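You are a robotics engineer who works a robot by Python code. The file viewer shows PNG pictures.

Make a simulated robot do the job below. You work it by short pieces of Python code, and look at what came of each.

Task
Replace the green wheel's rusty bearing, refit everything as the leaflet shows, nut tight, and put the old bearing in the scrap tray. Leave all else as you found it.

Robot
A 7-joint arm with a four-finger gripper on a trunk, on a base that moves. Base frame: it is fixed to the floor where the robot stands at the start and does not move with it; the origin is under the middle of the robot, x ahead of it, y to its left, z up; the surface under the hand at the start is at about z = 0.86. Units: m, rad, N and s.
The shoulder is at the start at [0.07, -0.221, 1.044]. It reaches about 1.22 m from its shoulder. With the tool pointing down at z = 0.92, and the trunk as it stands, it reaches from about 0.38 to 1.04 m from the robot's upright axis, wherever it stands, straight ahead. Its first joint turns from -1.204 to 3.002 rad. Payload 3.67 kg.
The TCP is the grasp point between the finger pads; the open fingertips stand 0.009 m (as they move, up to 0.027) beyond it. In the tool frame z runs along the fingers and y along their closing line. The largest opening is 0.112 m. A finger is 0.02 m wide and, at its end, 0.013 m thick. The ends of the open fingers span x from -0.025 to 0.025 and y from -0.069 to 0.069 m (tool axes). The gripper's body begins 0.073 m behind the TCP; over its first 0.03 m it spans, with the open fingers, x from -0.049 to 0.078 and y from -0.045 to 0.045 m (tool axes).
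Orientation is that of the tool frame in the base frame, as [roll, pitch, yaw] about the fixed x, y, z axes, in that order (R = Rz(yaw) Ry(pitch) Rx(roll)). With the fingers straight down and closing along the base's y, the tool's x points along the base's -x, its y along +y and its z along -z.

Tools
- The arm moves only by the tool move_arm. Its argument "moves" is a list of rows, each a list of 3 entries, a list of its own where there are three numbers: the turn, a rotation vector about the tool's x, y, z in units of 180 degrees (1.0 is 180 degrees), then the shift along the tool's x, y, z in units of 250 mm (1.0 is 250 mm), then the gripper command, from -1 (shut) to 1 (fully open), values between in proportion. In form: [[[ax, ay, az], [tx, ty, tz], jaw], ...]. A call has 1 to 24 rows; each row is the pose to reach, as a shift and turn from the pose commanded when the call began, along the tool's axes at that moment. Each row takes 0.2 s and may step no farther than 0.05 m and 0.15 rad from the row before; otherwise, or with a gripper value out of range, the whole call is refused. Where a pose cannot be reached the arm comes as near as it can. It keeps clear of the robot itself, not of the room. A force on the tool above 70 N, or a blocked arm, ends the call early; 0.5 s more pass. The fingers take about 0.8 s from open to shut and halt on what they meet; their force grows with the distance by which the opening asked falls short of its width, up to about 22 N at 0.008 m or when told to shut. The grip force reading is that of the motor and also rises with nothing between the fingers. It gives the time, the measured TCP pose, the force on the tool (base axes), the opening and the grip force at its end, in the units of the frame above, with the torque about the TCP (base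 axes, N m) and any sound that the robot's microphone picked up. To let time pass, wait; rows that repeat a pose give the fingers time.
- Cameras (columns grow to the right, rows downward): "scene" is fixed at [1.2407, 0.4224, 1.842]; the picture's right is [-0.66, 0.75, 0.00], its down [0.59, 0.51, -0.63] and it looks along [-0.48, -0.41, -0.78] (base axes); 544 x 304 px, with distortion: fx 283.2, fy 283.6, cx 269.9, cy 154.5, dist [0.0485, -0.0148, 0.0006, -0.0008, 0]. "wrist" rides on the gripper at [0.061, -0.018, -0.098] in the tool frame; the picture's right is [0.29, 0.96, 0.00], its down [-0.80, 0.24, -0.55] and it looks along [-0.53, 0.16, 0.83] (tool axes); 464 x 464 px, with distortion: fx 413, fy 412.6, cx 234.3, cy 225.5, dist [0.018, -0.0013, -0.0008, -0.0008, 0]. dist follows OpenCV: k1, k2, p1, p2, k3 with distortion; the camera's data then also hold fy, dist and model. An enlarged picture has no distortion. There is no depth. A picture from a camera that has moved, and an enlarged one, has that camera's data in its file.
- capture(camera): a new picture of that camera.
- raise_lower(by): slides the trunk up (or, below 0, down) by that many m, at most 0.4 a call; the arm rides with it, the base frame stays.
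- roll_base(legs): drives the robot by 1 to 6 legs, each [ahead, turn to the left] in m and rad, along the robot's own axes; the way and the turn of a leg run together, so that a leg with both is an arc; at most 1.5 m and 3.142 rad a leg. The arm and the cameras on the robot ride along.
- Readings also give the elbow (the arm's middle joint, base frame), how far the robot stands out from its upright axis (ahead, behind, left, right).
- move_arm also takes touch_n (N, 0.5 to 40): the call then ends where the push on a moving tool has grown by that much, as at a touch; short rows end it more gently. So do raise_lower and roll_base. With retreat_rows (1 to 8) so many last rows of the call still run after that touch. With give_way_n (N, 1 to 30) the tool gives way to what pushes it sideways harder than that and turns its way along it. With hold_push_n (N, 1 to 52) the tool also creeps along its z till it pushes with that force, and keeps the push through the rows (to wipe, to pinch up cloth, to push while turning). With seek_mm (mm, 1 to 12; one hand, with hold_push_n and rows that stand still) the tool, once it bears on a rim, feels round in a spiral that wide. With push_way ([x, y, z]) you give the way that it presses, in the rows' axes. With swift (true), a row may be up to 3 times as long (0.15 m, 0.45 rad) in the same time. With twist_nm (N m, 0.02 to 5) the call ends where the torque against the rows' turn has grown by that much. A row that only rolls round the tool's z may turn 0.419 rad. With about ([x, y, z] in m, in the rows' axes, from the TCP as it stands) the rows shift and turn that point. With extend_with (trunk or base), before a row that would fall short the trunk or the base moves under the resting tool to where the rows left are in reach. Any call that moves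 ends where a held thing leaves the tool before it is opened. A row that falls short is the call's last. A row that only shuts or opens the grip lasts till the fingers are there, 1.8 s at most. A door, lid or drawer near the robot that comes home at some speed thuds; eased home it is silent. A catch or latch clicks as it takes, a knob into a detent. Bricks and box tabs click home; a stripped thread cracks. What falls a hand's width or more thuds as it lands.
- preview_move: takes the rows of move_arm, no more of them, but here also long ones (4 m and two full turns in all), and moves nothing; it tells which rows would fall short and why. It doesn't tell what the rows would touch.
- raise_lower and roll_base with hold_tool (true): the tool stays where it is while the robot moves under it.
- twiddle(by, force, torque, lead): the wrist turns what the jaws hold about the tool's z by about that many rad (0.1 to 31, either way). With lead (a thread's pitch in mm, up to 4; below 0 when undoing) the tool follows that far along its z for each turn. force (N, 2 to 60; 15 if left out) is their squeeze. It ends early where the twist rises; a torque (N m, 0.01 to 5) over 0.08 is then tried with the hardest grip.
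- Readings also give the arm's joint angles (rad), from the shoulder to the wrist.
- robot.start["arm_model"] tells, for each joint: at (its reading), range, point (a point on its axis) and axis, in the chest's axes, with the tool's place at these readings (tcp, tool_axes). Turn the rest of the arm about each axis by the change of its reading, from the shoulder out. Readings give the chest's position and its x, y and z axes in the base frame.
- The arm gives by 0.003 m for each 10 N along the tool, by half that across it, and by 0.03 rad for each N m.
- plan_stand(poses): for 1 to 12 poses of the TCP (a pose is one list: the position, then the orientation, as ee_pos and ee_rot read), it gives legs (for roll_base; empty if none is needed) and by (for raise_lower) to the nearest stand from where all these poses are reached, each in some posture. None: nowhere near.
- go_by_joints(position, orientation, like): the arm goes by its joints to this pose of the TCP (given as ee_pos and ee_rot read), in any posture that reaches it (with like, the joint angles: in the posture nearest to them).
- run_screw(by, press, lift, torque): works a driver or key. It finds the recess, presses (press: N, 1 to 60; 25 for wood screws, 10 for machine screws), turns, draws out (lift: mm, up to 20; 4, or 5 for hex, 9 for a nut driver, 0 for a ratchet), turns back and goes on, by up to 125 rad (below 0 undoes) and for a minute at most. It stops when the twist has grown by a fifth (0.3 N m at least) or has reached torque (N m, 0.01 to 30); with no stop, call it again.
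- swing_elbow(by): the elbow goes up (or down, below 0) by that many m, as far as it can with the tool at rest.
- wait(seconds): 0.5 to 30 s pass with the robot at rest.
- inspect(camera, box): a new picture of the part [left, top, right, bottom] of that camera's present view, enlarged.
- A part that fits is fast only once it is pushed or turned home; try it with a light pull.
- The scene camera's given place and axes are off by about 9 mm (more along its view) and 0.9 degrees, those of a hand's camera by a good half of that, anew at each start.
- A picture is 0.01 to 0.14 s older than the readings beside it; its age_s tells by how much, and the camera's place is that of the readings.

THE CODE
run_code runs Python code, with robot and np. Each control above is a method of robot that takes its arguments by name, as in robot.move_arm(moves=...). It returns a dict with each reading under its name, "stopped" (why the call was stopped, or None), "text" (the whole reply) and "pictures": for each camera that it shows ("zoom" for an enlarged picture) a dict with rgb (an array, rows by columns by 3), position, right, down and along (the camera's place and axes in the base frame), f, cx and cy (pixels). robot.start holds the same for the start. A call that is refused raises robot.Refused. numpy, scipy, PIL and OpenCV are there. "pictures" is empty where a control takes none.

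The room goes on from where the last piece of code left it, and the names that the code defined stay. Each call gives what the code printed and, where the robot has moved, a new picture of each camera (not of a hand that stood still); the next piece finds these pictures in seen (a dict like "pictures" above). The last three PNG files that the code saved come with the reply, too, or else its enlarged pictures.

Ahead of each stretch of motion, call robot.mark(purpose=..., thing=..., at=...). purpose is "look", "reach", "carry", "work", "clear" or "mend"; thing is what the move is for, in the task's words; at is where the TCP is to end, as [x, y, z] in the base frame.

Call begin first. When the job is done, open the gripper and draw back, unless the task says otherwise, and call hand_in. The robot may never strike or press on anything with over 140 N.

Request:
begin()

```text
The code runs in /workdir/runs/start0.
time_s: 0.0
ee_pos: [0.5658, -0.466, 1.2585]
ee_rot: [3.141, 0.001, 3.141]
contact_force: [-0.1, 0.7, -0.3]
moment: [-0.01, -0.01, 0.04]
gripper_width: 0.1122
grip_force: 0.0
joint angles: [2.96, -0.138, -0.653, 1.731, 0.225, -1.353, -0.682]
elbow: [0.1937, -0.1711, 1.5502]
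trunk travel left (down, up): [-0.492, 0.348]
robot x, y, heading: [-0.0018, -0.0004, -0.001]
stands out: [0.628, 0.28, 0.3, 0.544]
chest position: [0.0015, -0.0008, 1.0432]
chest axes: [[1.0, 0.0, -0.0001], [0.0, 1.0, 0.0003], [0.0001, -0.0003, 1.0]]
at 0 s; pictures: scene, wrist
```

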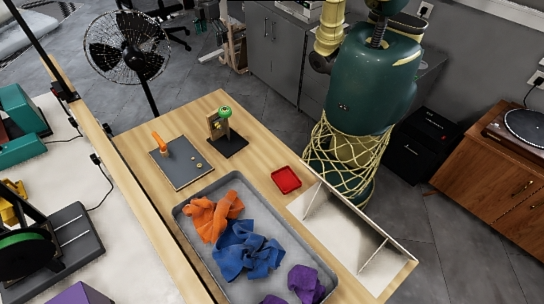

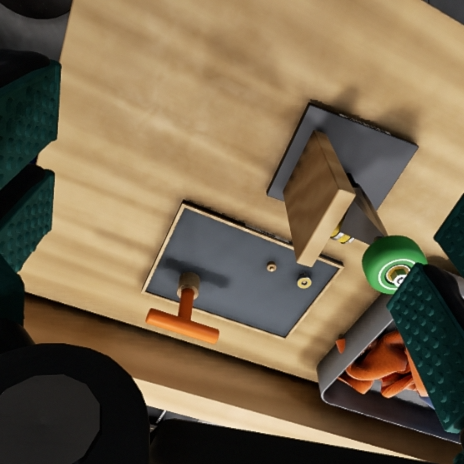

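```python
print(robot.start.keys())
print(robot.start['text'])
print(robot.start['arm_model'])
from PIL import Image
def save(p,name): Image.fromarray(p['rgb']).save(name)
r=robot.inspect(camera='scene',box=[135,95,255,195]); save(r['pictures']['zoom'],'a.png')
print(r['text'], {k:v for k,v in r['pictures']['zoom'].items() if k!='rgb'}, r['pictures']['zoom']['rgb'].shape)
r=robot.inspect(camera='scene',box=[195,98,255,158]); save(r['pictures']['zoom'],'b.png')
r=robot.inspect(camera='scene',box=[260,150,430,304]); save(r['pictures']['zoom'],'c.png')
```

```text
dict_keys(['stopped', 'text', 'time_s', 'ee_pos', 'ee_rot', 'contact_force', 'moment', 'gripper_width', 'grip_force', 'joint angles', 'elbow', 'trunk travel left (down, up)', 'robot x, y, heading', 'stands out', 'chest position', 'chest axes', 'pictures', 'arm_model'])
time_s: 0.0
ee_pos: [0.5658, -0.466, 1.2585]
ee_rot: [3.141, 0.001, 3.141]
contact_force: [-0.1, 0.7, -0.3]
moment: [-0.01, -0.01, 0.04]
gripper_width: 0.1122
grip_force: 0.0
joint angles: [2.96, -0.138, -0.653, 1.731, 0.225, -1.353, -0.682]
elbow: [0.1937, -0.1711, 1.5502]
trunk travel left (down, up): [-0.492, 0.348]
robot x, y, heading: [-0.0018, -0.0004, -0.001]
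stands out: [0.628, 0.28, 0.3, 0.544]
chest position: [0.0015, -0.0008, 1.0432]
chest axes: [[1.0, 0.0, -0.0001], [0.0, 1.0, 0.0003], [0.0001, -0.0003, 1.0]]
{'at': [2.96008, -0.13858, -0.6524, 1.73067, 0.2248, -1.35333, -0.68225], 'range': [[-1.15192, 2.96706], [-0.40143, 2.56563], [-2.56563, 2.56563], [0.03491, 2.51327], [-2.86234, 2.86234], [-2.00713, 2.00713], [-3.00197, 3.00197]], 'point': [[0.0699, -0.1358, 0.0001], [0.0699, -0.2211, 0.0002], [0.0978, -0.1995, 0.1521], [0.1919, -0.1711, 0.5045], [0.3195, -0.2642, 0.5063], [0.5669, -0.4652, 0.4361], [0.5669, -0.4652, 0.3811]], 'axis': [[0.0, -1.0, 0.0003], [0.9836, -0.0001, -0.1805], [0.1787, 0.1384, 0.9741], [0.5773, 0.7869, -0.2178], [0.7581, -0.6157, -0.2151], [-0.6304, -0.7763, 0.0001], [0.0005, -0.0004, -1.0]], 'slides': [False, False, False, False, False, False, False], 'tcp': [0.567, -0.4653, 0.2146], 'tool_axes': [[-1.0, -0.0001, -0.0005], [-0.0001, 1.0, -0.0004], [0.0005, -0.0004, -1.0]]}
3.08 times; it has an f, cx and cy of its own {'position': array([1.2407, 0.4224, 1.842 ]), 'right': array([-0.6558,  0.7549,  0.    ]), 'down': array([ 0.5854,  0.5086, -0.6314]), 'along': array([-0.4766, -0.414 , -0.7755]), 'f': 872.6, 'cx': 500.3, 'cy': 182.7, 'age_s': 0.067} (307, 544, 3)
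at 0 s; pictures: a.png, b.png, c.png
```

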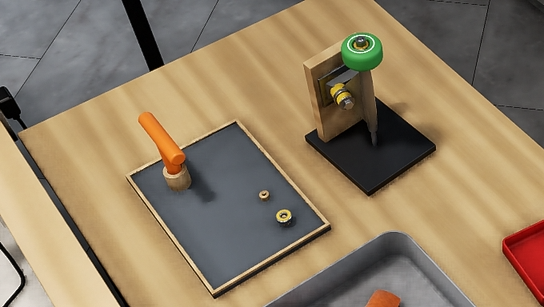

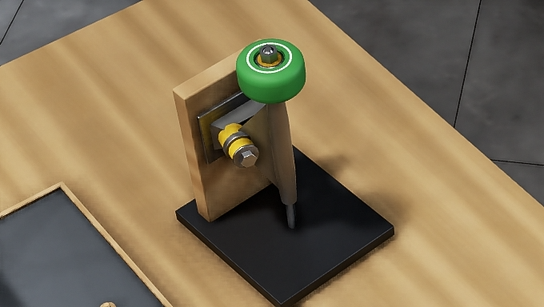

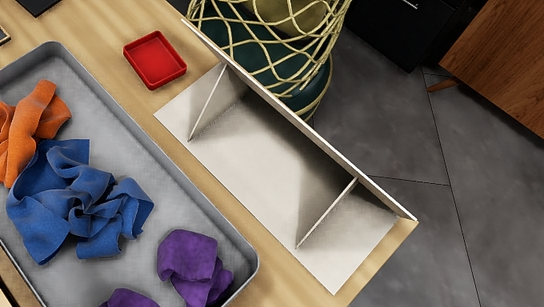

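```python
r=robot.inspect(camera='wrist',box=[130,180,360,360]); save(r['pictures']['zoom'],'a.png')
print(r['text'], {k:v for k,v in r['pictures']['zoom'].items() if k!='rgb'}, r['pictures']['zoom']['rgb'].shape)
r=robot.inspect(camera='wrist',box=[330,200,450,320]); save(r['pictures']['zoom'],'b.png')
r=robot.capture(camera='scene'); p=r['pictures']['scene']; Image.fromarray(p['rgb']).resize((1632,912),Image.LANCZOS).save('c.png')
print({k:v for k,v in p.items() if k!='rgb'})
print({k:v for k,v in robot.start['pictures']['wrist'].items() if k!='rgb'})
```

```text
2.02 times; it has an f, cx and cy of its own {'position': array([ 0.5083, -0.4833,  1.3577]), 'right': array([-0.2882,  0.9576,  0.0014]), 'down': array([0.7971, 0.2392, 0.5545]), 'along': array([ 0.5307,  0.1608, -0.8322]), 'f': 834.2, 'cx': 210.2, 'cy': 142.1, 'age_s': 0.035} (464, 464, 3)
{'position': array([1.2407, 0.4224, 1.842 ]), 'right': array([-0.6558,  0.7549,  0.    ]), 'down': array([ 0.5854,  0.5086, -0.6314]), 'along': array([-0.4766, -0.414 , -0.7755]), 'f': 283.2, 'cx': 269.9, 'cy': 154.5, 'fy': 283.6, 'dist': array([ 0.0485, -0.0148,  0.0006, -0.0008,  0.    ]), 'model': 'radial', 'age_s': 0.067}
{'position': array([ 0.5083, -0.4833,  1.3577]), 'right': array([-0.2882,  0.9576,  0.0014]), 'down': array([0.7971, 0.2392, 0.5545]), 'along': array([ 0.5307,  0.1608, -0.8322]), 'f': 413.0, 'cx': 234.3, 'cy': 225.5, 'fy': 412.6, 'dist': array([ 0.018 , -0.0013, -0.0008, -0.0008,  0.    ]), 'model': 'radial', 'age_s': 0.035}
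at 0 s; pictures: a.png, b.png, c.png
```

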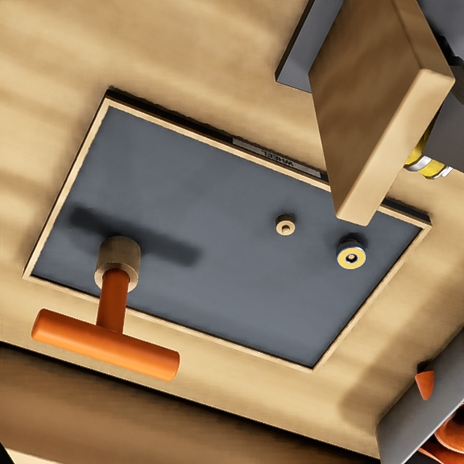

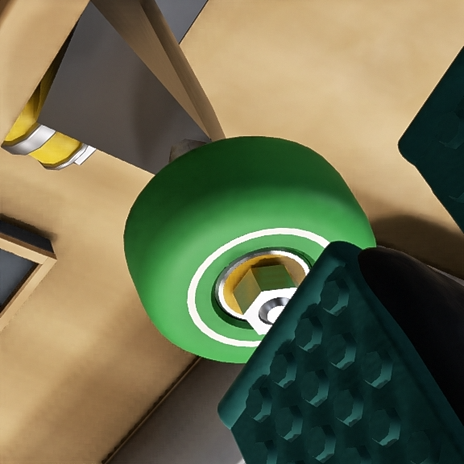

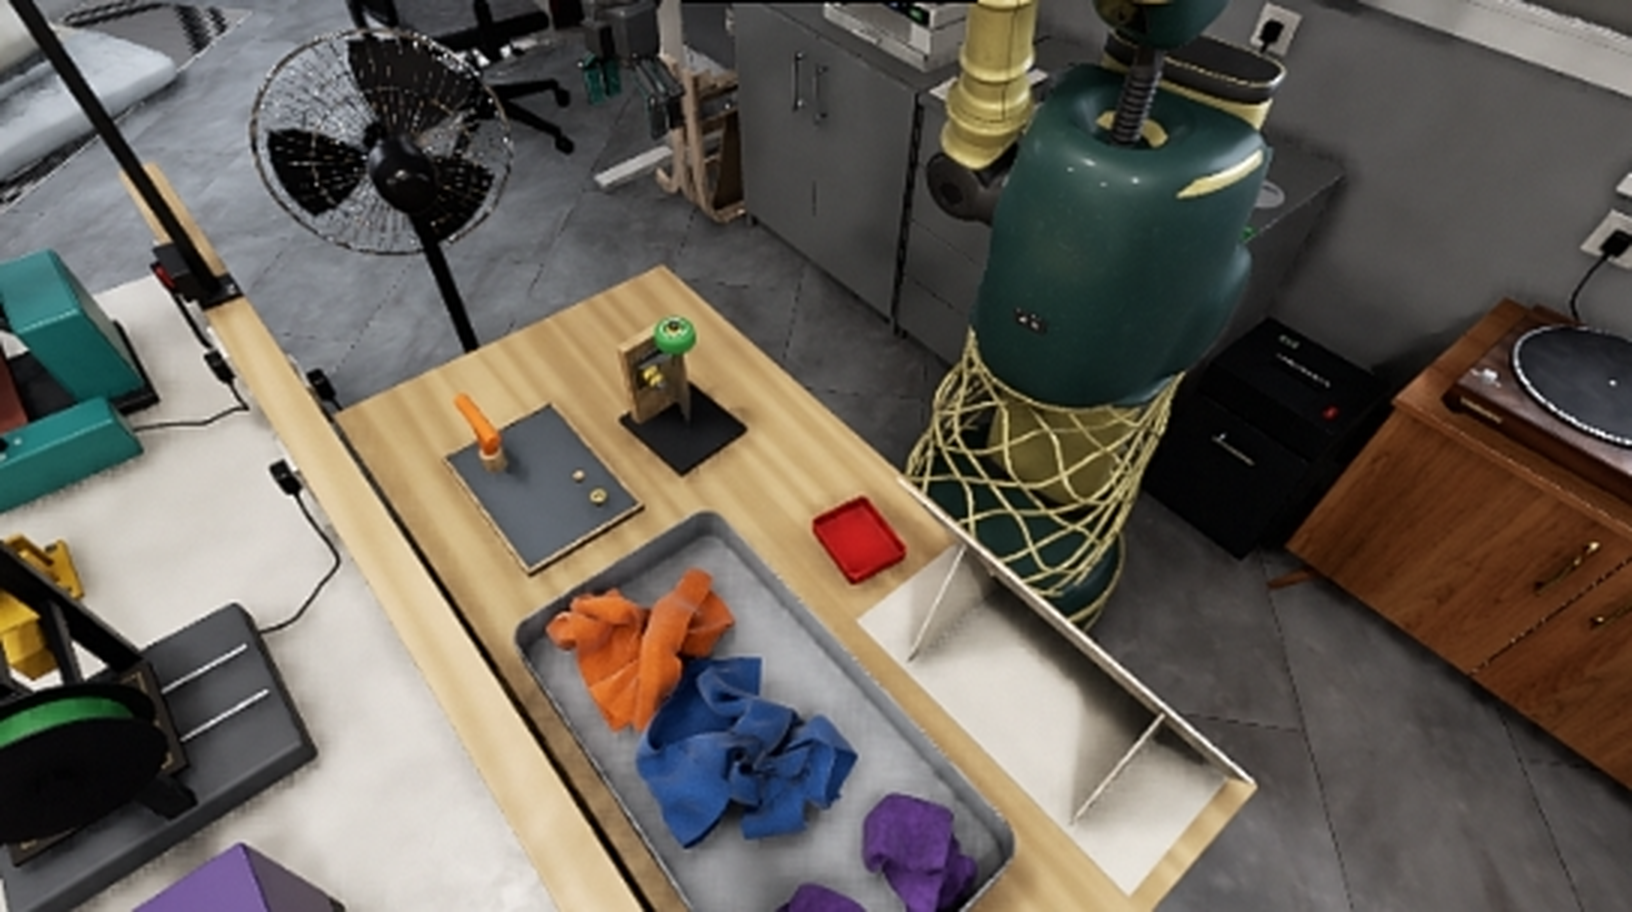

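```python
import cv2
from scipy.spatial.transform import Rotation as Rot
np.set_printoptions(precision=4,suppress=True,linewidth=150)
def ray(p,u,v):
    fx=p['f']; fy=p.get('fy',fx)
    if 'dist' in p:
        K=np.array([[fx,0,p['cx']],[0,fy,p['cy']],[0,0,1.]])
        x,y=cv2.undistortPoints(np.array([[[u,v]]],float),K,np.array(p['dist'],float))[0,0]
    else: x,y=(u-p['cx'])/fx,(v-p['cy'])/fy
    d=np.array(p['right'])*x+np.array(p['down'])*y+np.array(p['along'])
    return np.array(p['position'],float),d/np.linalg.norm(d)
def onz(p,u,v,z):
    o,d=ray(p,u,v); return o+d*(z-o[2])/d[2]
def proj(p,P):
    q=np.array(P,float)-np.array(p['position']); x=q@p['right'];y=q@p['down'];z=q@p['along']
    x/=z;y/=z
    if 'dist' in p:
        k1,k2,p1,p2,k3=p['dist'];r2=x*x+y*y;s=1+k1*r2+k2*r2*r2
        x,y=x*s+2*p1*x*y+p2*(r2+2*x*x),y*s+p1*(r2+2*y*y)+2*p2*x*y
    return np.array([p['cx']+p['f']*x,p['cy']+p.get('fy',p['f'])*y])
def tri(obs):
    A=np.zeros((3,3));b=np.zeros(3);R=[]
    for p,u,v in obs:
        o,d=ray(p,u,v);M=np.eye(3)-np.outer(d,d);A+=M;b+=M@o;R.append((M,o))
    X=np.linalg.solve(A,b);return X,[round(float(np.linalg.norm(M@(X-o))),4) for M,o in R]
S0=robot.start['pictures']['scene'];W0=robot.start['pictures']['wrist']
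print('bearing',tri([(S0,598/3-.33,496/3-.33),(W0,304.5,283)]))
print('spacer',tri([(S0,578/3-.33,475/3-.33),(W0,271.5,267)]))
print('nut',tri([(S0,675/3-.33,326/3-.33),(W0,401,281)]))
print('mat corners',tri([(S0,551/3-.33,405/3-.33),(W0,183,203)]),tri([(S0,445/3-.33,459/3-.33),(W0,142,291)]),tri([(S0,530/3-.33,572/3-.33),(W0,285,338)]),tri([(S0,642/3-.33,507/3-.33),(W0,343,267)]))
print('T ends',tri([(S0,462/3-.33,400/3-.33),(W0,149,318)]),tri([(S0,493/3-.33,441/3-.33),(W0,218,337)]))
for n,(u,v) in dict(tray=(858,541),c1=(859,622),c2=(1131,895),c3=(1230,780),c4=(950,549),tab=(662,265),tab2=(1255,785)).items(): print(n,onz(S0,u/3-.33,v/3-.33,0.86))
for z in [0.95,1.0,1.05,1.1,1.15,1.2]: print(z,onz(S0,902/3,477/3,z),onz(S0,1255/3,783/3,z))
```

```text
bearing (array([ 0.8864, -0.2665,  0.8876]), [0.0099, 0.0099])
spacer (array([ 0.8777, -0.3223,  0.8797]), [0.0103, 0.0103])
nut (array([ 0.7058, -0.2734,  1.0782]), [0.0062, 0.0062])
mat corners (array([ 0.813 , -0.4728,  0.8677]), [0.0089, 0.0089]) (array([ 0.9856, -0.498 ,  0.8726]), [0.0072, 0.0072]) (array([ 1.0226, -0.245 ,  0.8754]), [0.0096, 0.0096]) (array([ 0.8518, -0.2163,  0.8724]), [0.0106, 0.0106])
T ends (array([ 0.9349, -0.4783,  0.971 ]), [0.0064, 0.0064]) (array([ 0.9496, -0.382 ,  0.9694]), [0.0098, 0.0098])
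tray [0.6973 0.0374 0.86  ]
c1 [0.7942 0.1173 0.86  ]
c2 [0.8543 0.5299 0.86  ]
c3 [0.6727 0.5578 0.86  ]
c4 [0.6245 0.1412 0.86  ]
tab [ 0.4603 -0.6164  0.86  ]
tab2 [0.6595 0.5809 0.86  ]
0.95 [0.6291 0.0545 0.95  ] [0.7111 0.5667 0.95  ]
1.0 [0.6634 0.0751 1.    ] [0.7408 0.5586 1.    ]
1.05 [0.6977 0.0958 1.05  ] [0.7705 0.5505 1.05  ]
1.1 [0.732  0.1164 1.1   ] [0.8002 0.5424 1.1   ]
1.15 [0.7663 0.137  1.15  ] [0.8298 0.5343 1.15  ]
1.2 [0.8005 0.1576 1.2   ] [0.8595 0.5262 1.2   ]
at 0 s; pictures: none, as the robot has not moved
```

```python
from scipy.spatial.transform import Slerp
RD=Rot.from_matrix(np.array([[-1,0,0],[0,1,0],[0,0,-1.]]))
def down(yaw_deg=0): return Rot.from_euler('z',yaw_deg,degrees=True)*RD
class St: pass
st=St(); st.p=np.array(robot.start['ee_pos']); st.R=Rot.from_euler('xyz',robot.start['ee_rot']); st.jaw=1.0; st.last=robot.start
def jaw_of(w): return float(np.clip(w/0.112*2-1,-1,1))
def mkrows(poses):
    rows=[]
    for p,R,j in poses:
        rv=(st.R.inv()*R).as_rotvec()/np.pi; t=st.R.inv().apply(np.array(p)-st.p)/0.25
        rows.append([[float(a) for a in rv],[float(a) for a in t],float(j)])
    return rows
def path(wps,R1=None,jaw=None,step=0.04,rstep=0.12,blend=0.04,rspan=(0,1),jspan=(0,1),nmin=2):
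    # rounded polyline, eased in and out; turn and grip change on the way
    P=[st.p.copy()]+[np.array(w,float) for w in wps]
    pts=[P[0]]
    for i in range(1,len(P)-1):
        a,b,c=P[i-1],P[i],P[i+1]; la=np.linalg.norm(b-a); lc=np.linalg.norm(c-b)
        d=min(blend,la*0.5,lc*0.5)
        if d<1e-5: pts.append(b); continue
        s=b+(a-b)/la*d; e=b+(c-b)/lc*d
        for t in np.linspace(0,1,12): pts.append((1-t)**2*s+2*t*(1-t)*b+t*t*e)
    pts.append(P[-1]); pts=np.array(pts)
    L=np.r_[0,np.cumsum(np.linalg.norm(np.diff(pts,axis=0),axis=1))]
    R1=st.R if R1 is None else R1; j1=st.jaw if jaw is None else jaw
    sl=Slerp([0,1],Rot.concatenate([st.R,R1]))
    def ease(t,a=0.25):
        v=1/(1-a)
        return v*t*t/(2*a) if t<a else (1-v*(1-t)**2/(2*a) if t>1-a else v*(t-a/2))
    for n in range(nmin,200):
        out=[]
        for k in range(1,n+1):
            s=ease(k/n); p=np.array([np.interp(s*L[-1],L,pts[:,i]) for i in range(3)]) if L[-1]>1e-9 else pts[-1]
            fr=float(np.clip((s-rspan[0])/(rspan[1]-rspan[0]),0,1)); fj=float(np.clip((s-jspan[0])/(jspan[1]-jspan[0]),0,1))
            out.append((p,sl(fr),st.jaw+(j1-st.jaw)*fj))
        pp=[st.p]+[o[0] for o in out]; RR=[st.R]+[o[1] for o in out]
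        if max(np.linalg.norm(pp[i+1]-pp[i]) for i in range(n))<=step and max((RR[i].inv()*RR[i+1]).magnitude() for i in range(n))<=rstep: return out
def brief(r):
    print('t',r['time_s'],'pos',np.array(r['ee_pos']),'rot',np.array(r['ee_rot']),'F',r['contact_force'],'M',r['moment'],'w',r['gripper_width'],'gf',r['grip_force'],'stopped:',r['stopped']); print(' q',r['joint angles'],'elbow',r['elbow'], 'chest',r['chest position'])
    known=('time_s','ee_pos','ee_rot','contact_force','moment','gripper_width','grip_force','joint angles','elbow','trunk travel','robot x','stands out','chest')
    for l in r['text'].split('\n'):
        if not l.startswith(known): print('  >',l)
def sync(r): st.p=np.array(r['ee_pos']); st.R=Rot.from_euler('xyz',r['ee_rot'])
def run(poses,**kw):
    while poses:
        ch,poses=poses[:24],poses[24:]
        r=robot.move_arm(moves=mkrows(ch),**kw); st.last=r
        st.p,st.R,st.jaw=np.array(ch[-1][0]),ch[-1][1],ch[-1][2]
        if r['stopped'] or any(k in kw for k in('hold_push_n','give_way_n')):
            sync(r)
            if r['stopped']: break
    brief(r); return r
def prev(poses):
    idx=np.unique(np.linspace(0,len(poses)-1,min(24,len(poses))).astype(int))
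    r=robot.preview_move(moves=mkrows([poses[i] for i in idx])); print(len(poses),'rows:',r['text']); return r
# leaflet height from its struts
a=onz(S0,910/3-.33,660/3-.33,0.862); b=onz(S0,1072/3-.33,823/3-.33,0.862); e=(b-a)/np.linalg.norm(b-a); print(a,b,e)
for base,(u,v) in ((a,(963,545)),(b,(1162,716))):
    o,d=ray(S0,u/3-.33,v/3-.33); print(o+d*((base-o)@e)/(d@e))
Rl=Rot.from_euler('z',33,degrees=True)*Rot.from_rotvec(np.radians(-14)*np.array([-0.29,0.96,0]))*RD
pl=path([[0.46,0.03,1.28]],Rl,step=0.048)
prev(pl)
```

```text
[0.7944 0.1992 0.862 ] [0.8326 0.4482 0.862 ] [0.1515 0.9885 0.    ]
[0.7396 0.2076 1.0651]
[0.766  0.4584 1.0479]
15 rows: would fall short: row 3, 4, 5, 6, 7, 8, 9, 10, 11, 12, 13, 14, 15 (row 3: the arm would meet the robot's body; short by 0.015 m and 0.017 rad; another posture of the arm reaches the last pose; with extend_with the robot looks for a place from which the rows are in reach)
at 0 s; pictures: scene, wrist
```

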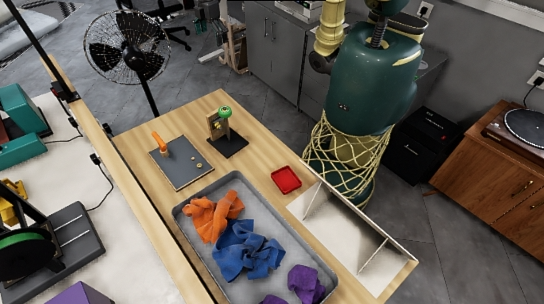

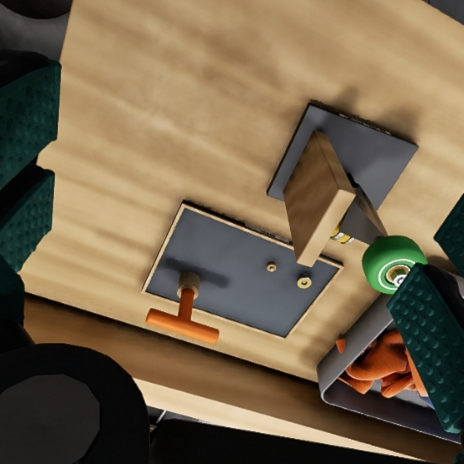

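```python
CAMT=np.array([0.061,-0.018,-0.098])
C=np.array([0.705,0.345,0.97]); nrm=np.array([-0.85,0.13,0.5])
def lookpose(p,target,):
    from scipy.optimize import least_squares
    al=RD.inv().apply(W0['along'])
    def mk(x): return Rot.from_euler('z',x[0])*Rot.from_rotvec(x[1]*np.array([-0.29,0.96,0]))*RD
    def f(x):
        R=mk(x); d=target-(p+R.apply(CAMT)); return d/np.linalg.norm(d)-R.apply(al)
    x=least_squares(f,[0.5,-0.2]).x; return mk(x),np.degrees(x)
for p in ([0.55,-0.05,1.26],[0.55,-0.15,1.26],[0.5,-0.1,1.2],[0.5,0.0,1.2],[0.58,0.05,1.26],[0.45,-0.1,1.12],[0.5,-0.2,1.2],[0.45,0,1.1]):
    p=np.array(p);R,x=lookpose(p,C); c=p+R.apply(CAMT); d=c-C
    print(p,x,'dist',np.linalg.norm(d),'obl',np.degrees(np.arccos(d@nrm/np.linalg.norm(d))))
    prev(path([p],R,step=0.048))
```

```text
[ 0.55 -0.05  1.26] [ 51.6713 -21.7528] dist 0.6307725215393161 obl 63.886265630407294
12 rows: would fall short: row 3, 4, 5, 6, 7, 8, 9, 10, 11, 12 (row 3: the arm would meet the robot's body; short by 0.022 m and 0.052 rad; another posture of the arm reaches the last pose; with extend_with the robot looks for a place from which the rows are in reach)
[ 0.55 -0.15  1.26] [ 55.7228 -26.9007] dist 0.7110818134973721 obl 68.96330801213706
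12 rows: would fall short: row 3, 4, 5, 6, 7, 8, 9, 10, 11, 12 (row 3: the arm would meet the robot's body; short by 0.005 m and 0.017 rad; another posture of the arm reaches the last pose; with extend_with the robot looks for a place from which the rows are in reach)
[ 0.5 -0.1  1.2] [ 48.3735 -30.9379] dist 0.6580659360852035 obl 64.58609042177287
12 rows: would fall short: row 3, 4, 5, 6, 7, 8, 9, 10, 11, 12 (row 3: the arm would meet the robot's body; short by 0.021 m and 0.052 rad; another posture of the arm reaches the last pose; with extend_with the robot looks for a place from which the rows are in reach)
[0.5 0.  1.2] [ 42.3757 -26.2548] dist 0.579364325350757 obl 57.99392541771543
14 rows: would fall short: row 3, 4, 5, 6, 7, 8, 9, 10, 11, 12, 13, 14 (row 3: the arm would meet the robot's body; short by 0.015 m and 0.035 rad; another posture of the arm reaches the last pose; with extend_with the robot looks for a place from which the rows are in reach)
[0.58 0.05 1.26] [ 50.1089 -13.9458] dist 0.5489626703276785 obl 60.37685120359056
15 rows: would fall short: row 3, 4, 5, 6, 7, 8, 9, 10, 11, 12, 13, 14, 15 (row 3: the arm would meet the robot's body; short by 0.004 m and 0.0 rad; another posture of the arm reaches the last pose; with extend_with the robot looks for a place from which the rows are in reach)
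[ 0.45 -0.1   1.12] [ 43.2977 -39.7557] dist 0.6511861396083944 obl 63.93140988371899
12 rows: would fall short: row 3, 4, 5, 6, 7, 8, 9, 10, 11, 12 (row 3: the arm would meet the robot's body; short by 0.028 m and 0.07 rad; another posture of the arm reaches the last pose; with extend_with the robot looks for a place from which the rows are in reach)
[ 0.5 -0.2  1.2] [ 52.5036 -34.5411] dist 0.7428767600379921 obl 69.48981838361756
13 rows: would fall short: row 4, 5, 6, 7, 8, 9, 10, 11, 12, 13 (row 4: the arm would meet the robot's body; short by 0.026 m and 0.105 rad; another posture of the arm reaches the last pose; with extend_with the robot looks for a place from which the rows are in reach)
[0.45 0.   1.1 ] [ 36.6325 -39.1725] dist 0.565091423538148 obl 57.967674586338205
15 rows: would fall short: row 3, 4, 5, 6, 7, 8, 9, 10, 11, 12, 13, 14, 15 (row 3: the arm would meet the robot's body; short by 0.013 m and 0.017 rad; another posture of the arm reaches the last pose; with extend_with the robot looks for a place from which the rows are in reach)
at 0 s; pictures: scene, wrist
```

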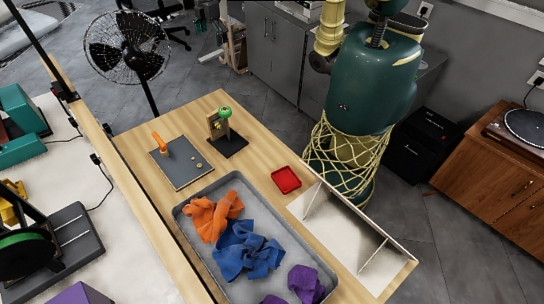

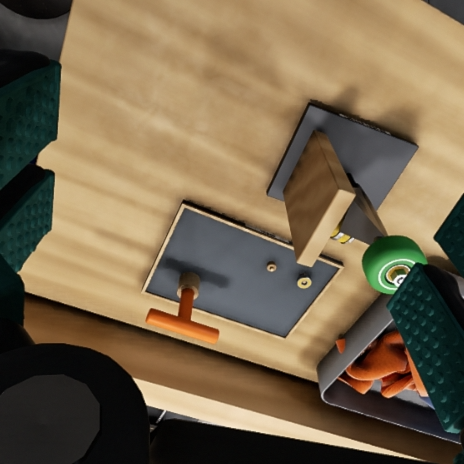

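```python
from scipy.optimize import least_squares
AM=robot.start['arm_model']; q0=np.array(AM['at']); rng=np.array(AM['range'])
def fk(q,chest=None):
    chest=np.array(st.last['chest position']) if chest is None else chest
    R=np.eye(3);t=np.zeros(3);pts=[]
    for i in range(7):
        a=np.array(AM['axis'][i]);p=np.array(AM['point'][i]);Ri=Rot.from_rotvec(a/np.linalg.norm(a)*(q[i]-q0[i])).as_matrix()
        pts.append(R@p+t+chest); t=R@(p-Ri@p)+t; R=R@Ri
    return R@np.array(AM['tcp'])+t+chest,Rot.from_matrix(R@np.array(AM['tool_axes']).T),pts
def ik(p,R,qs,fix=None,chest=None):
    def f(q):
        pp,RR,_=fk(q,chest); e=np.r_[pp-p,(RR*R.inv()).as_rotvec()*0.3,(q-qs)*1e-3]
        return np.r_[e,(q[fix[0]]-fix[1])*0.1] if fix else e
    s=least_squares(f,np.clip(qs,rng[:,0]+1e-3,rng[:,1]-1e-3),bounds=(rng[:,0],rng[:,1])); return s.x,np.linalg.norm(s.fun[:6])
for p in ([0.48,0.08,1.22],[0.5,0.15,1.22]):
    p=np.array(p);R,x=lookpose(p,C); c=p+R.apply(CAMT); d=c-C
    print(p,x,'dist',np.linalg.norm(d),'obl',np.degrees(np.arccos(d@nrm/np.linalg.norm(d))))
    for dz in (0,0.2):
      for q3 in (-0.6,-0.9,-1.2,-1.5):
        ch=np.array([0,0,1.043+dz])
        q,e=ik(p,R,q0,(2,q3),ch); print(dz,q,round(e,4),fk(q,ch)[2][3])
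    print(robot.plan_stand(poses=[list(p)+list(R.as_euler('xyz'))])['text'])
```

```text
[0.48 0.08 1.22] [ 32.7491 -20.3539] dist 0.5450107192095345 obl 48.748168715695265
0 [ 2.9671 -0.4014  0.0677  1.6703  0.7095 -1.4234 -0.6705] 0.186 [ 0.1887 -0.0156  1.5072]
0 [ 2.9671 -0.4014  0.0443  1.6789  0.7301 -1.434  -0.7003] 0.187 [ 0.1888 -0.0163  1.5076]
0 [ 2.9671 -0.4014  0.0213  1.6874  0.7495 -1.4446 -0.7292] 0.1884 [ 0.1889 -0.0171  1.5079]
0 [ 2.9671 -0.4014 -0.0014  1.6958  0.768  -1.4554 -0.7572] 0.19 [ 0.189  -0.0179  1.5082]
0.2 [ 2.9671 -0.014   0.5318  2.2807  0.2933 -0.4101 -0.3224] 0.0427 [ 0.1911 -0.1952  1.7495]
0.2 [ 2.9671 -0.0547  0.4834  2.2702  0.463  -0.4386 -0.5053] 0.0552 [ 0.1917 -0.1756  1.748 ]
0.2 [ 2.9671 -0.4014  0.1915  2.204   1.0981 -0.8237 -1.1479] 0.1108 [ 0.1878 -0.0114  1.7056]
0.2 [ 2.9671 -0.4014  0.1678  2.2099  1.1132 -0.8475 -1.1791] 0.1141 [ 0.188  -0.0122  1.7059]
legs: []
by: 0.0
[0.5  0.15 1.22] [ 26.63   -14.6024] dist 0.49437443270802045 obl 43.4166985535579
0 [ 2.9671  0.0616  0.7659  1.8295 -0.1113 -1.0229  0.3115] 0.043 [ 0.1862 -0.2277  1.5513]
0 [ 2.9671  0.0375  0.7324  1.8108 -0.062  -1.0352  0.2591] 0.0535 [ 0.187  -0.2161  1.5511]
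0 [ 2.9671  0.007   0.6926  1.7876 -0.0037 -1.0537  0.1986] 0.0653 [ 0.1879 -0.2013  1.5505]
0 [ 2.9671 -0.4014  0.2273  1.5405  0.5588 -1.417  -0.3048] 0.1519 [ 0.1875 -0.0103  1.5052]
0.2 [ 2.9671 -0.2184  0.565   2.0916  0.3521 -0.5972 -0.1427] 0.0425 [ 0.1877 -0.0892  1.7336]
0.2 [ 2.9671 -0.2589  0.5178  2.0753  0.4639 -0.6347 -0.2601] 0.055 [ 0.1876 -0.0704  1.7281]
0.2 [ 2.9671 -0.3235  0.4503  2.0508  0.6064 -0.7019 -0.4051] 0.0715 [ 0.187  -0.0407  1.718 ]
0.2 [ 2.9671 -0.4014  0.3667  2.0257  0.7515 -0.7971 -0.5514] 0.0894 [ 0.1857 -0.0058  1.7036]
legs: []
by: 0.0
at 0 s; pictures: scene, wrist
```

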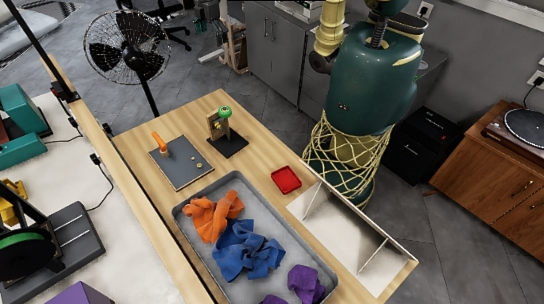

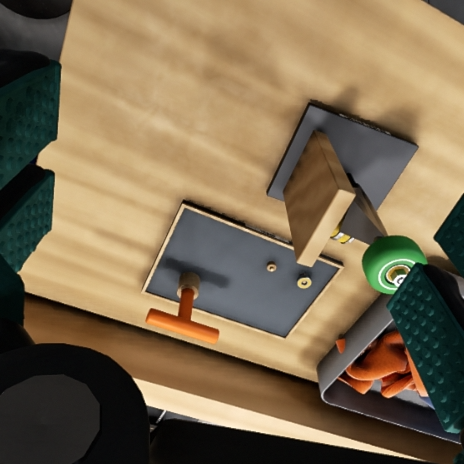

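```python
p=np.array([0.50,0.09,1.22]);R,x=lookpose(p,C); c=p+R.apply(CAMT); d=c-C
print(p,x,'dist',np.linalg.norm(d),'obl',np.degrees(np.arccos(d@nrm/np.linalg.norm(d))))
PL,RL=p,R
for dz in (0,0.15):
  ch=np.array([0,0,1.043+dz])
  for q3 in (0.6,0.75,0.9,1.05,1.2):
    q,e=ik(p,R,np.array([2.5,0.3,q3,1.8,0,-1,0]),(2,q3),ch); print(dz,q,round(e,4),fk(q,ch)[2][3])
  for pp in ([0.706,-0.273,1.22],[0.706,-0.273,1.06],[0.94,-0.43,0.97],[0.88,-0.27,0.88],[0.70,0.04,0.9]):
    for q3 in (0.0,0.4,0.8):
      q,e=ik(np.array(pp),down(0),np.array([2.5,0.3,q3,1.8,0,-1,0]),(2,q3),ch); print('   ',pp,q,round(e,4),fk(q,ch)[2][3])
```

```text
[0.5  0.09 1.22] [ 34.2802 -18.6894] dist 0.5285812302272781 obl 49.64372956410604
0 [ 2.9671  0.2858  0.8561  1.9915 -0.3421 -0.9453  0.3537] 0.0073 [ 0.1814 -0.3411  1.538 ]
0 [ 2.9671  0.2916  0.8674  1.9961 -0.3573 -0.9469  0.3724] 0.0033 [ 0.181  -0.3438  1.5375]
0 [ 2.9476  0.3115  0.8999  2.     -0.4013 -0.958   0.417 ] 0.0 [ 0.1893 -0.3531  1.5331]
0 [ 2.8193  0.3933  1.0499  2.     -0.5798 -1.0319  0.5815] 0.0 [ 0.2431 -0.391   1.5045]
0 [ 2.6882  0.4506  1.1999  2.     -0.7219 -1.1184  0.7104] 0.0 [ 0.2934 -0.4168  1.4715]
    [0.706, -0.273, 1.22] [ 2.8905  0.0951  0.      1.5922 -0.0954 -1.2984  0.002 ] 0.0 [ 0.2338 -0.2704  1.5355]
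    [0.706, -0.273, 1.22] [ 2.818   0.4424  0.3999  1.5923 -0.5275 -1.4168  0.3738] 0.0 [ 0.2531 -0.4308  1.4838]
    [0.706, -0.273, 1.22] [ 2.6312  0.6753  0.7999  1.5923 -0.8195 -1.6067  0.6108] 0.0 [ 0.2984 -0.5256  1.3992]
    [0.706, -0.273, 1.06] [ 2.7844  0.1158 -0.      1.7956 -0.1295 -0.9904  0.0306] 0.0 [ 0.2847 -0.2811  1.5143]
    [0.706, -0.273, 1.06] [ 2.6979  0.5243  0.3999  1.7957 -0.6855 -1.1719  0.4977] 0.0 [ 0.2966 -0.469   1.4418]
    [0.706, -0.273, 1.06] [ 2.483   0.7761  0.7999  1.7957 -0.9878 -1.4157  0.7249] 0.0 [ 0.3283 -0.5666  1.3357]
    [0.94, -0.43, 0.97] [ 2.2466  0.2643 -0.      1.0279 -0.1756 -1.2067 -0.1451] 0.0 [ 0.4843 -0.3569  1.3287]
    [0.94, -0.43, 0.97] [ 2.2033  0.4645  0.3999  1.028  -0.6188 -1.2924  0.0693] 0.0 [ 0.4699 -0.4413  1.2947]
    [0.94, -0.43, 0.97] [ 2.0848  0.6136  0.7999  1.0281 -0.9784 -1.4322  0.2082] 0.0 [ 0.4658 -0.4991  1.2375]
    [0.88, -0.27, 0.88] [ 2.3102  0.0764  0.      1.3957 -0.0647 -0.9141 -0.017 ] 0.0 [ 0.4776 -0.2607  1.3656]
    [0.88, -0.27, 0.88] [ 2.2495  0.37    0.3999  1.3958 -0.6411 -1.0273  0.351 ] 0.0 [ 0.4724 -0.3959  1.3246]
    [0.88, -0.27, 0.88] [ 2.0887  0.58    0.7999  1.3958 -1.0374 -1.2317  0.5529] 0.0 [ 0.4729 -0.4841  1.2436]
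    [0.7, 0.04, 0.9] [ 2.6127 -0.4014  0.1664  1.7787  0.3699 -0.7911  0.0893] 0.0042 [ 0.3413 -0.0123  1.4362]
    [0.7, 0.04, 0.9] [ 2.5353 -0.1391  0.3999  1.7811 -0.1706 -0.7573  0.5311] 0.0 [ 0.3899 -0.1348  1.4456]
    [0.7, 0.04, 0.9] [ 2.2935  0.2179  0.7998  1.7812 -0.8644 -0.9932  1.0573] 0.0 [ 0.4718 -0.3079  1.3637]
0.15 [ 2.9671  0.1163  0.6991  2.1983 -0.2195 -0.5734  0.2175] 0.0032 [ 0.1876 -0.258   1.6997]
0.15 [ 2.9277  0.1656  0.7499  2.2011 -0.36   -0.5942  0.3533] 0.0 [ 0.2058 -0.2822  1.6927]
0.15 [ 2.7816  0.2974  0.8998  2.2012 -0.6883 -0.6992  0.6525] 0.0 [ 0.2692 -0.346   1.6583]
0.15 [ 2.6347  0.3915  1.0498  2.2012 -0.8967 -0.8274  0.8346] 0.0 [ 0.325  -0.3901  1.6152]
0.15 [ 2.4872  0.4559  1.1999  2.2012 -1.0378 -0.9591  0.9509] 0.0 [ 0.3737 -0.4194  1.5675]
    [0.706, -0.273, 1.22] [ 2.7936  0.1146 -0.      1.7858 -0.1271 -1.0093  0.0286] 0.0 [ 0.2804 -0.2805  1.6664]
    [0.706, -0.273, 1.22] [ 2.7078  0.5201  0.3999  1.7859 -0.6742 -1.1864  0.4896] 0.0 [ 0.293  -0.4671  1.595 ]
    [0.706, -0.273, 1.22] [ 2.4943  0.7711  0.7999  1.786  -0.9761 -1.427   0.7182] 0.0 [ 0.3261 -0.5647  1.49  ]
    [0.706, -0.273, 1.06] [ 2.6094  0.1291 -0.      1.894  -0.1689 -0.7188  0.0618] 0.0 [ 0.363 -0.288  1.619]
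    [0.706, -0.273, 1.06] [ 2.5154  0.5694  0.3998  1.8941 -0.8719 -0.9671  0.6254] 0.0 [ 0.3583 -0.4894  1.5346]
    [0.706, -0.273, 1.06] [ 2.2865  0.8276  0.7999  1.8942 -1.1775 -1.2542  0.8188] 0.0 [ 0.3667 -0.5862  1.4176]
    [0.94, -0.43, 0.97] [ 2.1037  0.272  -0.      1.0835 -0.1616 -1.0099 -0.1493] 0.0 [ 0.5199 -0.3608  1.4162]
    [0.94, -0.43, 0.97] [ 2.0576  0.4841  0.3999  1.0836 -0.6559 -1.1033  0.097 ] 0.0 [ 0.4983 -0.4505  1.3819]
    [0.94, -0.43, 0.97] [ 1.9319  0.6399  0.7999  1.0836 -1.0355 -1.256   0.243 ] 0.0 [ 0.4837 -0.5106  1.3223]
    [0.88, -0.27, 0.88] [ 2.1207  0.0757  0.      1.3852 -0.0587 -0.7351 -0.0211] 0.0 [ 0.5311 -0.2604  1.4331]
    [0.88, -0.27, 0.88] [ 2.0606  0.3666  0.3999  1.3853 -0.7191 -0.8587  0.3944] 0.0 [ 0.5186 -0.3942  1.3943]
    [0.88, -0.27, 0.88] [ 1.9012  0.5752  0.7998  1.3854 -1.1424 -1.0777  0.5913] 0.0 [ 0.5044 -0.482   1.3153]
    [0.7, 0.04, 0.9] [ 2.3772 -0.4014  0.1673  1.7807  0.3309 -0.5548  0.1186] 0.0042 [ 0.4255 -0.0123  1.512 ]
    [0.7, 0.04, 0.9] [ 2.2996 -0.1398  0.3998  1.7832 -0.394  -0.5621  0.7094] 0.0 [ 0.475  -0.1345  1.5097]
    [0.7, 0.04, 0.9] [ 2.0573  0.218   0.7998  1.7833 -1.1307 -0.8921  1.2158] 0.0 [ 0.5356 -0.308   1.4107]
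at 0 s; pictures: none, as the robot has not moved
```

```python
robot.mark(purpose='look',thing='leaflet',at=[float(a) for a in PL])
r=robot.go_by_joints(position=[float(a) for a in PL],orientation=[float(a) for a in RL.as_euler('xyz')],like=[2.82,0.39,1.05,2.0,-0.58,-1.03,0.58]); brief(r); st.last=r; st.p,st.R=PL.copy(),RL
```

```text
t 4.3 pos [0.5003 0.0895 1.2205] rot [ 3.05   0.311 -2.562] F [0.0, -0.9, 0.0] M [0.0, 0.0, 0.01] w 0.1122 gf 0.1 stopped: None
 q [2.779, 0.41, 1.096, 2.0, -0.63, -1.056, 0.63] elbow [0.2569, -0.3965, 1.4953] chest [0.0015, -0.0007, 1.0435]
at 4 s; pictures: scene, wrist
```

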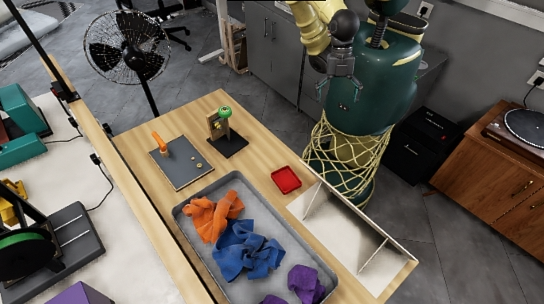

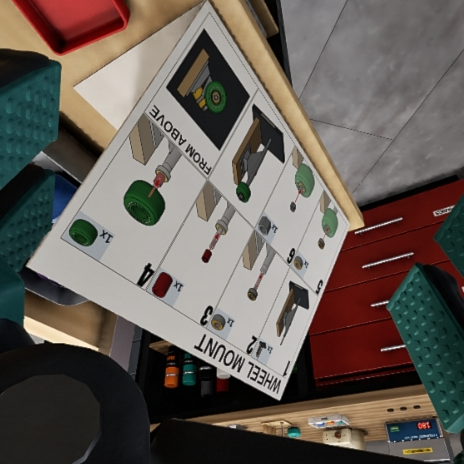

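```python
W1=seen['wrist']; S1=seen['scene']
cor=[(281,401),(26,265),(208,0),(350,222)]  # TL,TR,BR,BL
def norm_xy(p,u,v):
    o,d=ray(p,u,v); return [d@p['right']/(d@p['along']),d@p['down']/(d@p['along'])]
Wd,Hd=2000,1300
Hm=cv2.getPerspectiveTransform(np.float32([norm_xy(W1,*c) for c in cor]),np.float32([[0,0],[Wd,0],[Wd,Hd],[0,Hd]]))
acc=np.zeros((Hd,Wd,3));wt=np.zeros((Hd,Wd))
for u in range(20,350,66):
    for v in range(0,400,66):
        if cv2.pointPolygonTest(np.float32(cor),(u+39,v+39),True)<-50: continue
        z=robot.inspect(camera='wrist',box=[u,v,u+78,v+78])['pictures']['zoom']
        K=np.array([[z['f'],0,z['cx']],[0,z['f'],z['cy']],[0,0,1]]);M=Hm@np.linalg.inv(K)
        h=np.minimum(np.arange(464),np.arange(464)[::-1]).clip(0,40)/40;w=np.outer(h,h)
        ww=cv2.warpPerspective(w,M,(Wd,Hd)); acc+=cv2.warpPerspective(z['rgb'].astype(float),M,(Wd,Hd),flags=cv2.INTER_CUBIC)*ww[...,None]; wt+=ww
leaf=(acc/np.maximum(wt,1e-6)[...,None]).clip(0,255).astype(np.uint8)
Image.fromarray(leaf).save('leaf.png')
```

```text
Traceback (most recent call last):
  File "code9", line 12, in <module>
    z=robot.inspect(camera='wrist',box=[u,v,u+78,v+78])['pictures']['zoom']
      ~~~~~~~~~~~~~^^^^^^^^^^^^^^^^^^^^^^^^^^^^^^^^^^^^
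Refused: 474 is not a number from 0 to 464
at 4 s; pictures: 042_zoom.png, 043_zoom.png, 044_zoom.png
```

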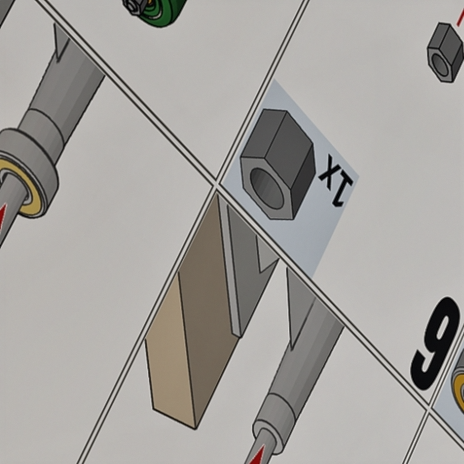

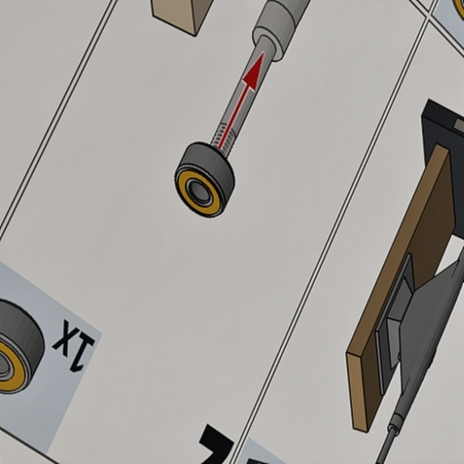

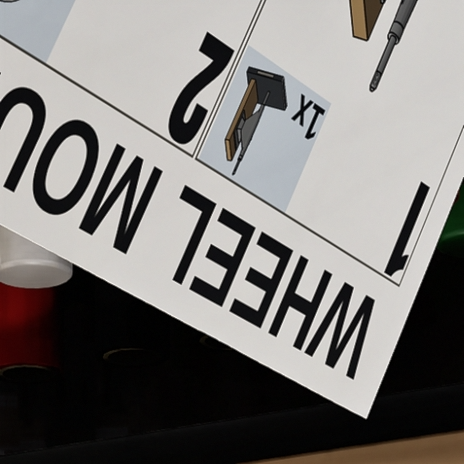

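```python
acc=np.zeros((Hd,Wd,3));wt=np.zeros((Hd,Wd))
for u in range(20,350,66):
    for v in range(0,390,66):
        if cv2.pointPolygonTest(np.float32(cor),(u+39,v+39),True)<-50: continue
        z=robot.inspect(camera='wrist',box=[u,v,u+78,v+78])['pictures']['zoom']
        K=np.array([[z['f'],0,z['cx']],[0,z['f'],z['cy']],[0,0,1]]);M=Hm@np.linalg.inv(K)
        h=np.minimum(np.arange(464),np.arange(464)[::-1]).clip(0,40)/40;w=np.outer(h,h)
        ww=cv2.warpPerspective(w,M,(Wd,Hd)); acc+=cv2.warpPerspective(z['rgb'].astype(float),M,(Wd,Hd),flags=cv2.INTER_CUBIC)*ww[...,None]; wt+=ww
leaf=(acc/np.maximum(wt,1e-6)[...,None]).clip(0,255).astype(np.uint8)
Image.fromarray(leaf).save('leaf.png')
ZT=robot.inspect(camera='wrist',box=[0,0,140,140])['pictures']['zoom']; save(ZT,'a.png')
```

```text
at 4 s; pictures: leaf.png, a.png
```

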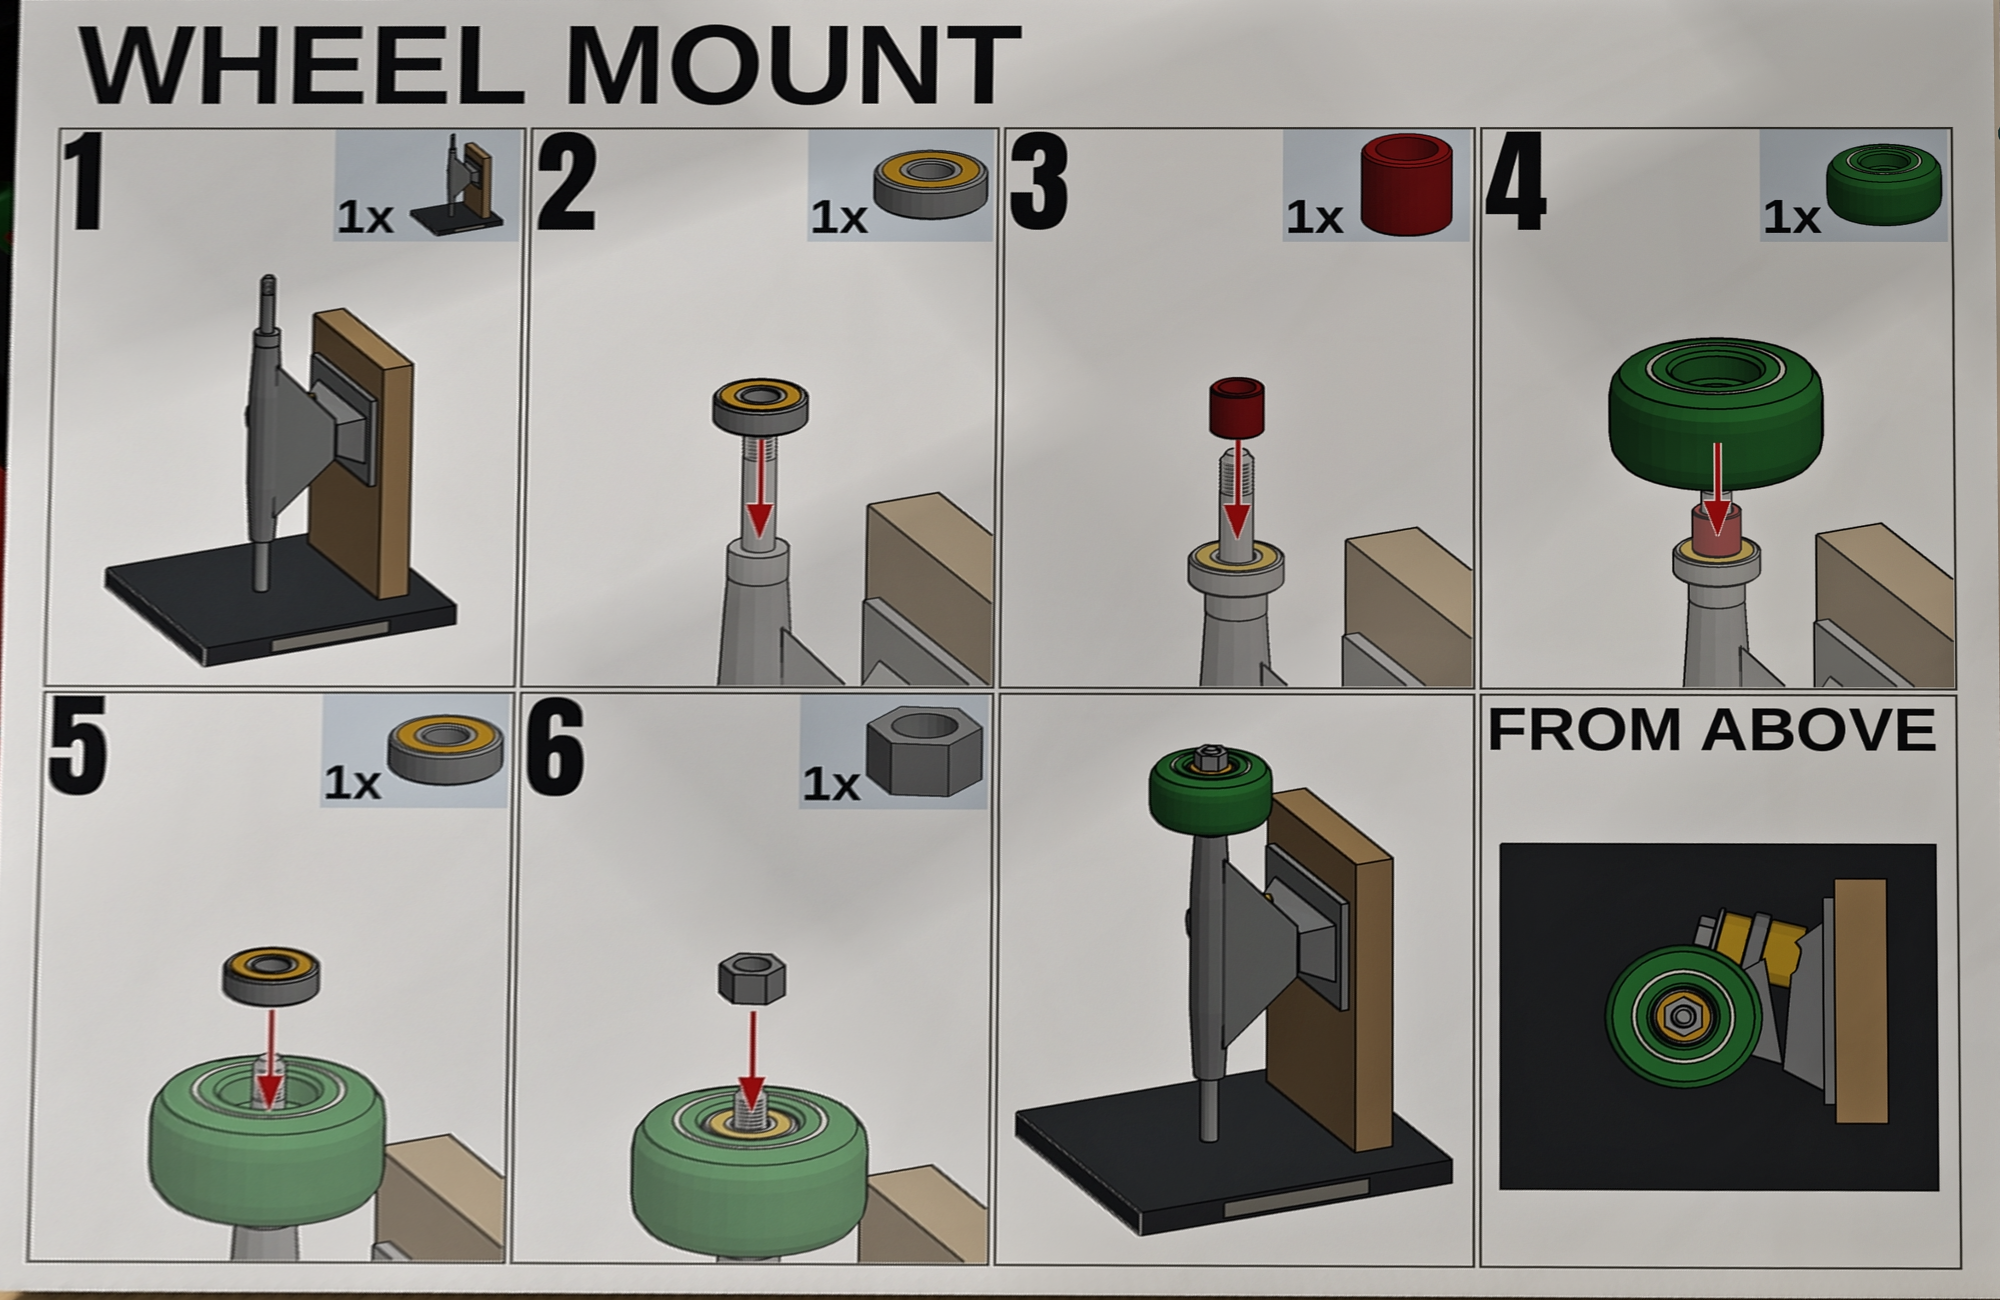

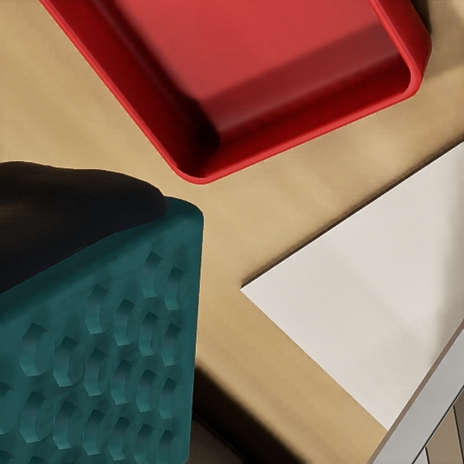

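```python
pl=path([[0.70,-0.285,1.165]],down(50),step=0.045)
pv=prev(pl)
if 'fall short' not in pv['text'] or 'no row' in pv['text']:
    robot.mark(purpose='reach',thing='T-wrench, by way of the wheel',at=[0.70,-0.285,1.165])
    r=run(pl)
```

```text
13 rows: every row is in reach
t 8.0 pos [ 0.7002 -0.2844  1.166 ] rot [ 3.138  0.004 -2.274] F [0.3, -0.1, -0.2] M [-0.02, -0.02, 0.0] w 0.1122 gf 0.0 stopped: None
 q [2.546, 0.773, 0.881, 1.686, -0.925, -1.588, -0.188] elbow [0.3116, -0.5647, 1.3563] chest [0.0016, -0.0008, 1.0431]
  > joints allow a turn about the tool's z of: [4.189, -2.967]
at 8 s; pictures: scene, wrist
```

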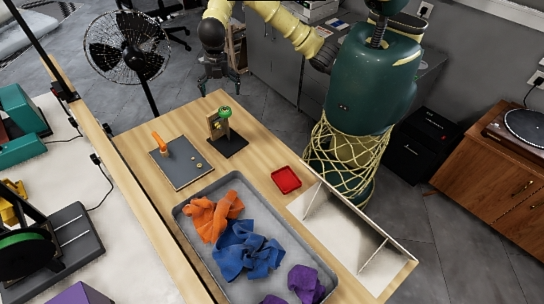

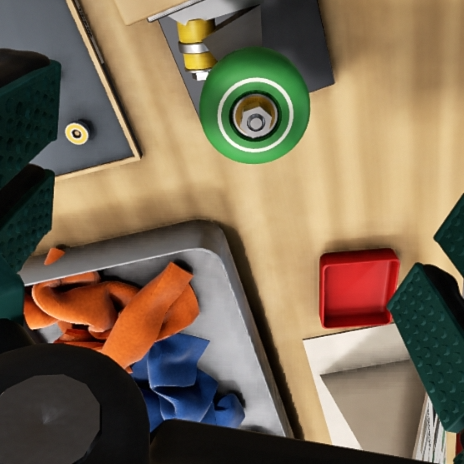

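```python
def tag(p,r=None):
    r=st.last if r is None else r
    p=dict(p); p['tp']=np.array(r['ee_pos']); p['tR']=Rot.from_euler('xyz',r['ee_rot']); return p
def zoom(u,v,h=39,name=None,cam='wrist',up=2):
    W,H=(464,464) if cam=='wrist' else (544,304)
    hx=h if cam=='wrist' else int(h*544/304)
    u=int(np.clip(u,hx,W-hx));v=int(np.clip(v,h,H-h))
    z=tag(robot.inspect(camera=cam,box=[u-hx,v-h,u+hx,v+h])['pictures']['zoom'])
    if name: 
        im=Image.fromarray(z['rgb']); im.resize((im.width*up,im.height*up),Image.LANCZOS).save(name)
    return z
W0=tag(W0,robot.start); W2=tag(seen['wrist']); S2=seen['scene']
Z2n=zoom(255,112,56,'a.png'); Z2b=zoom(76,132,39,'b.png'); Z2t=zoom(358,290,55,'c.png')
print({k:v for k,v in Z2n.items() if k!='rgb'})
```

```text
{'position': array([ 0.6765, -0.3443,  1.2654]), 'right': array([-0.9172,  0.3985,  0.0014]), 'down': array([0.3314, 0.761 , 0.5578]), 'along': array([ 0.2212,  0.5121, -0.83  ]), 'f': 1713.0, 'cx': 146.0, 'cy': 701.6, 'age_s': 0.03, 'tp': array([ 0.7002, -0.2844,  1.166 ]), 'tR': Rotation.from_matrix(array([[-0.6467, -0.7628, -0.0002],
                            [-0.7628,  0.6466,  0.0054],
                            [-0.004 ,  0.0036, -1.    ]]))}
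at 8 s; pictures: a.png, b.png, c.png
```

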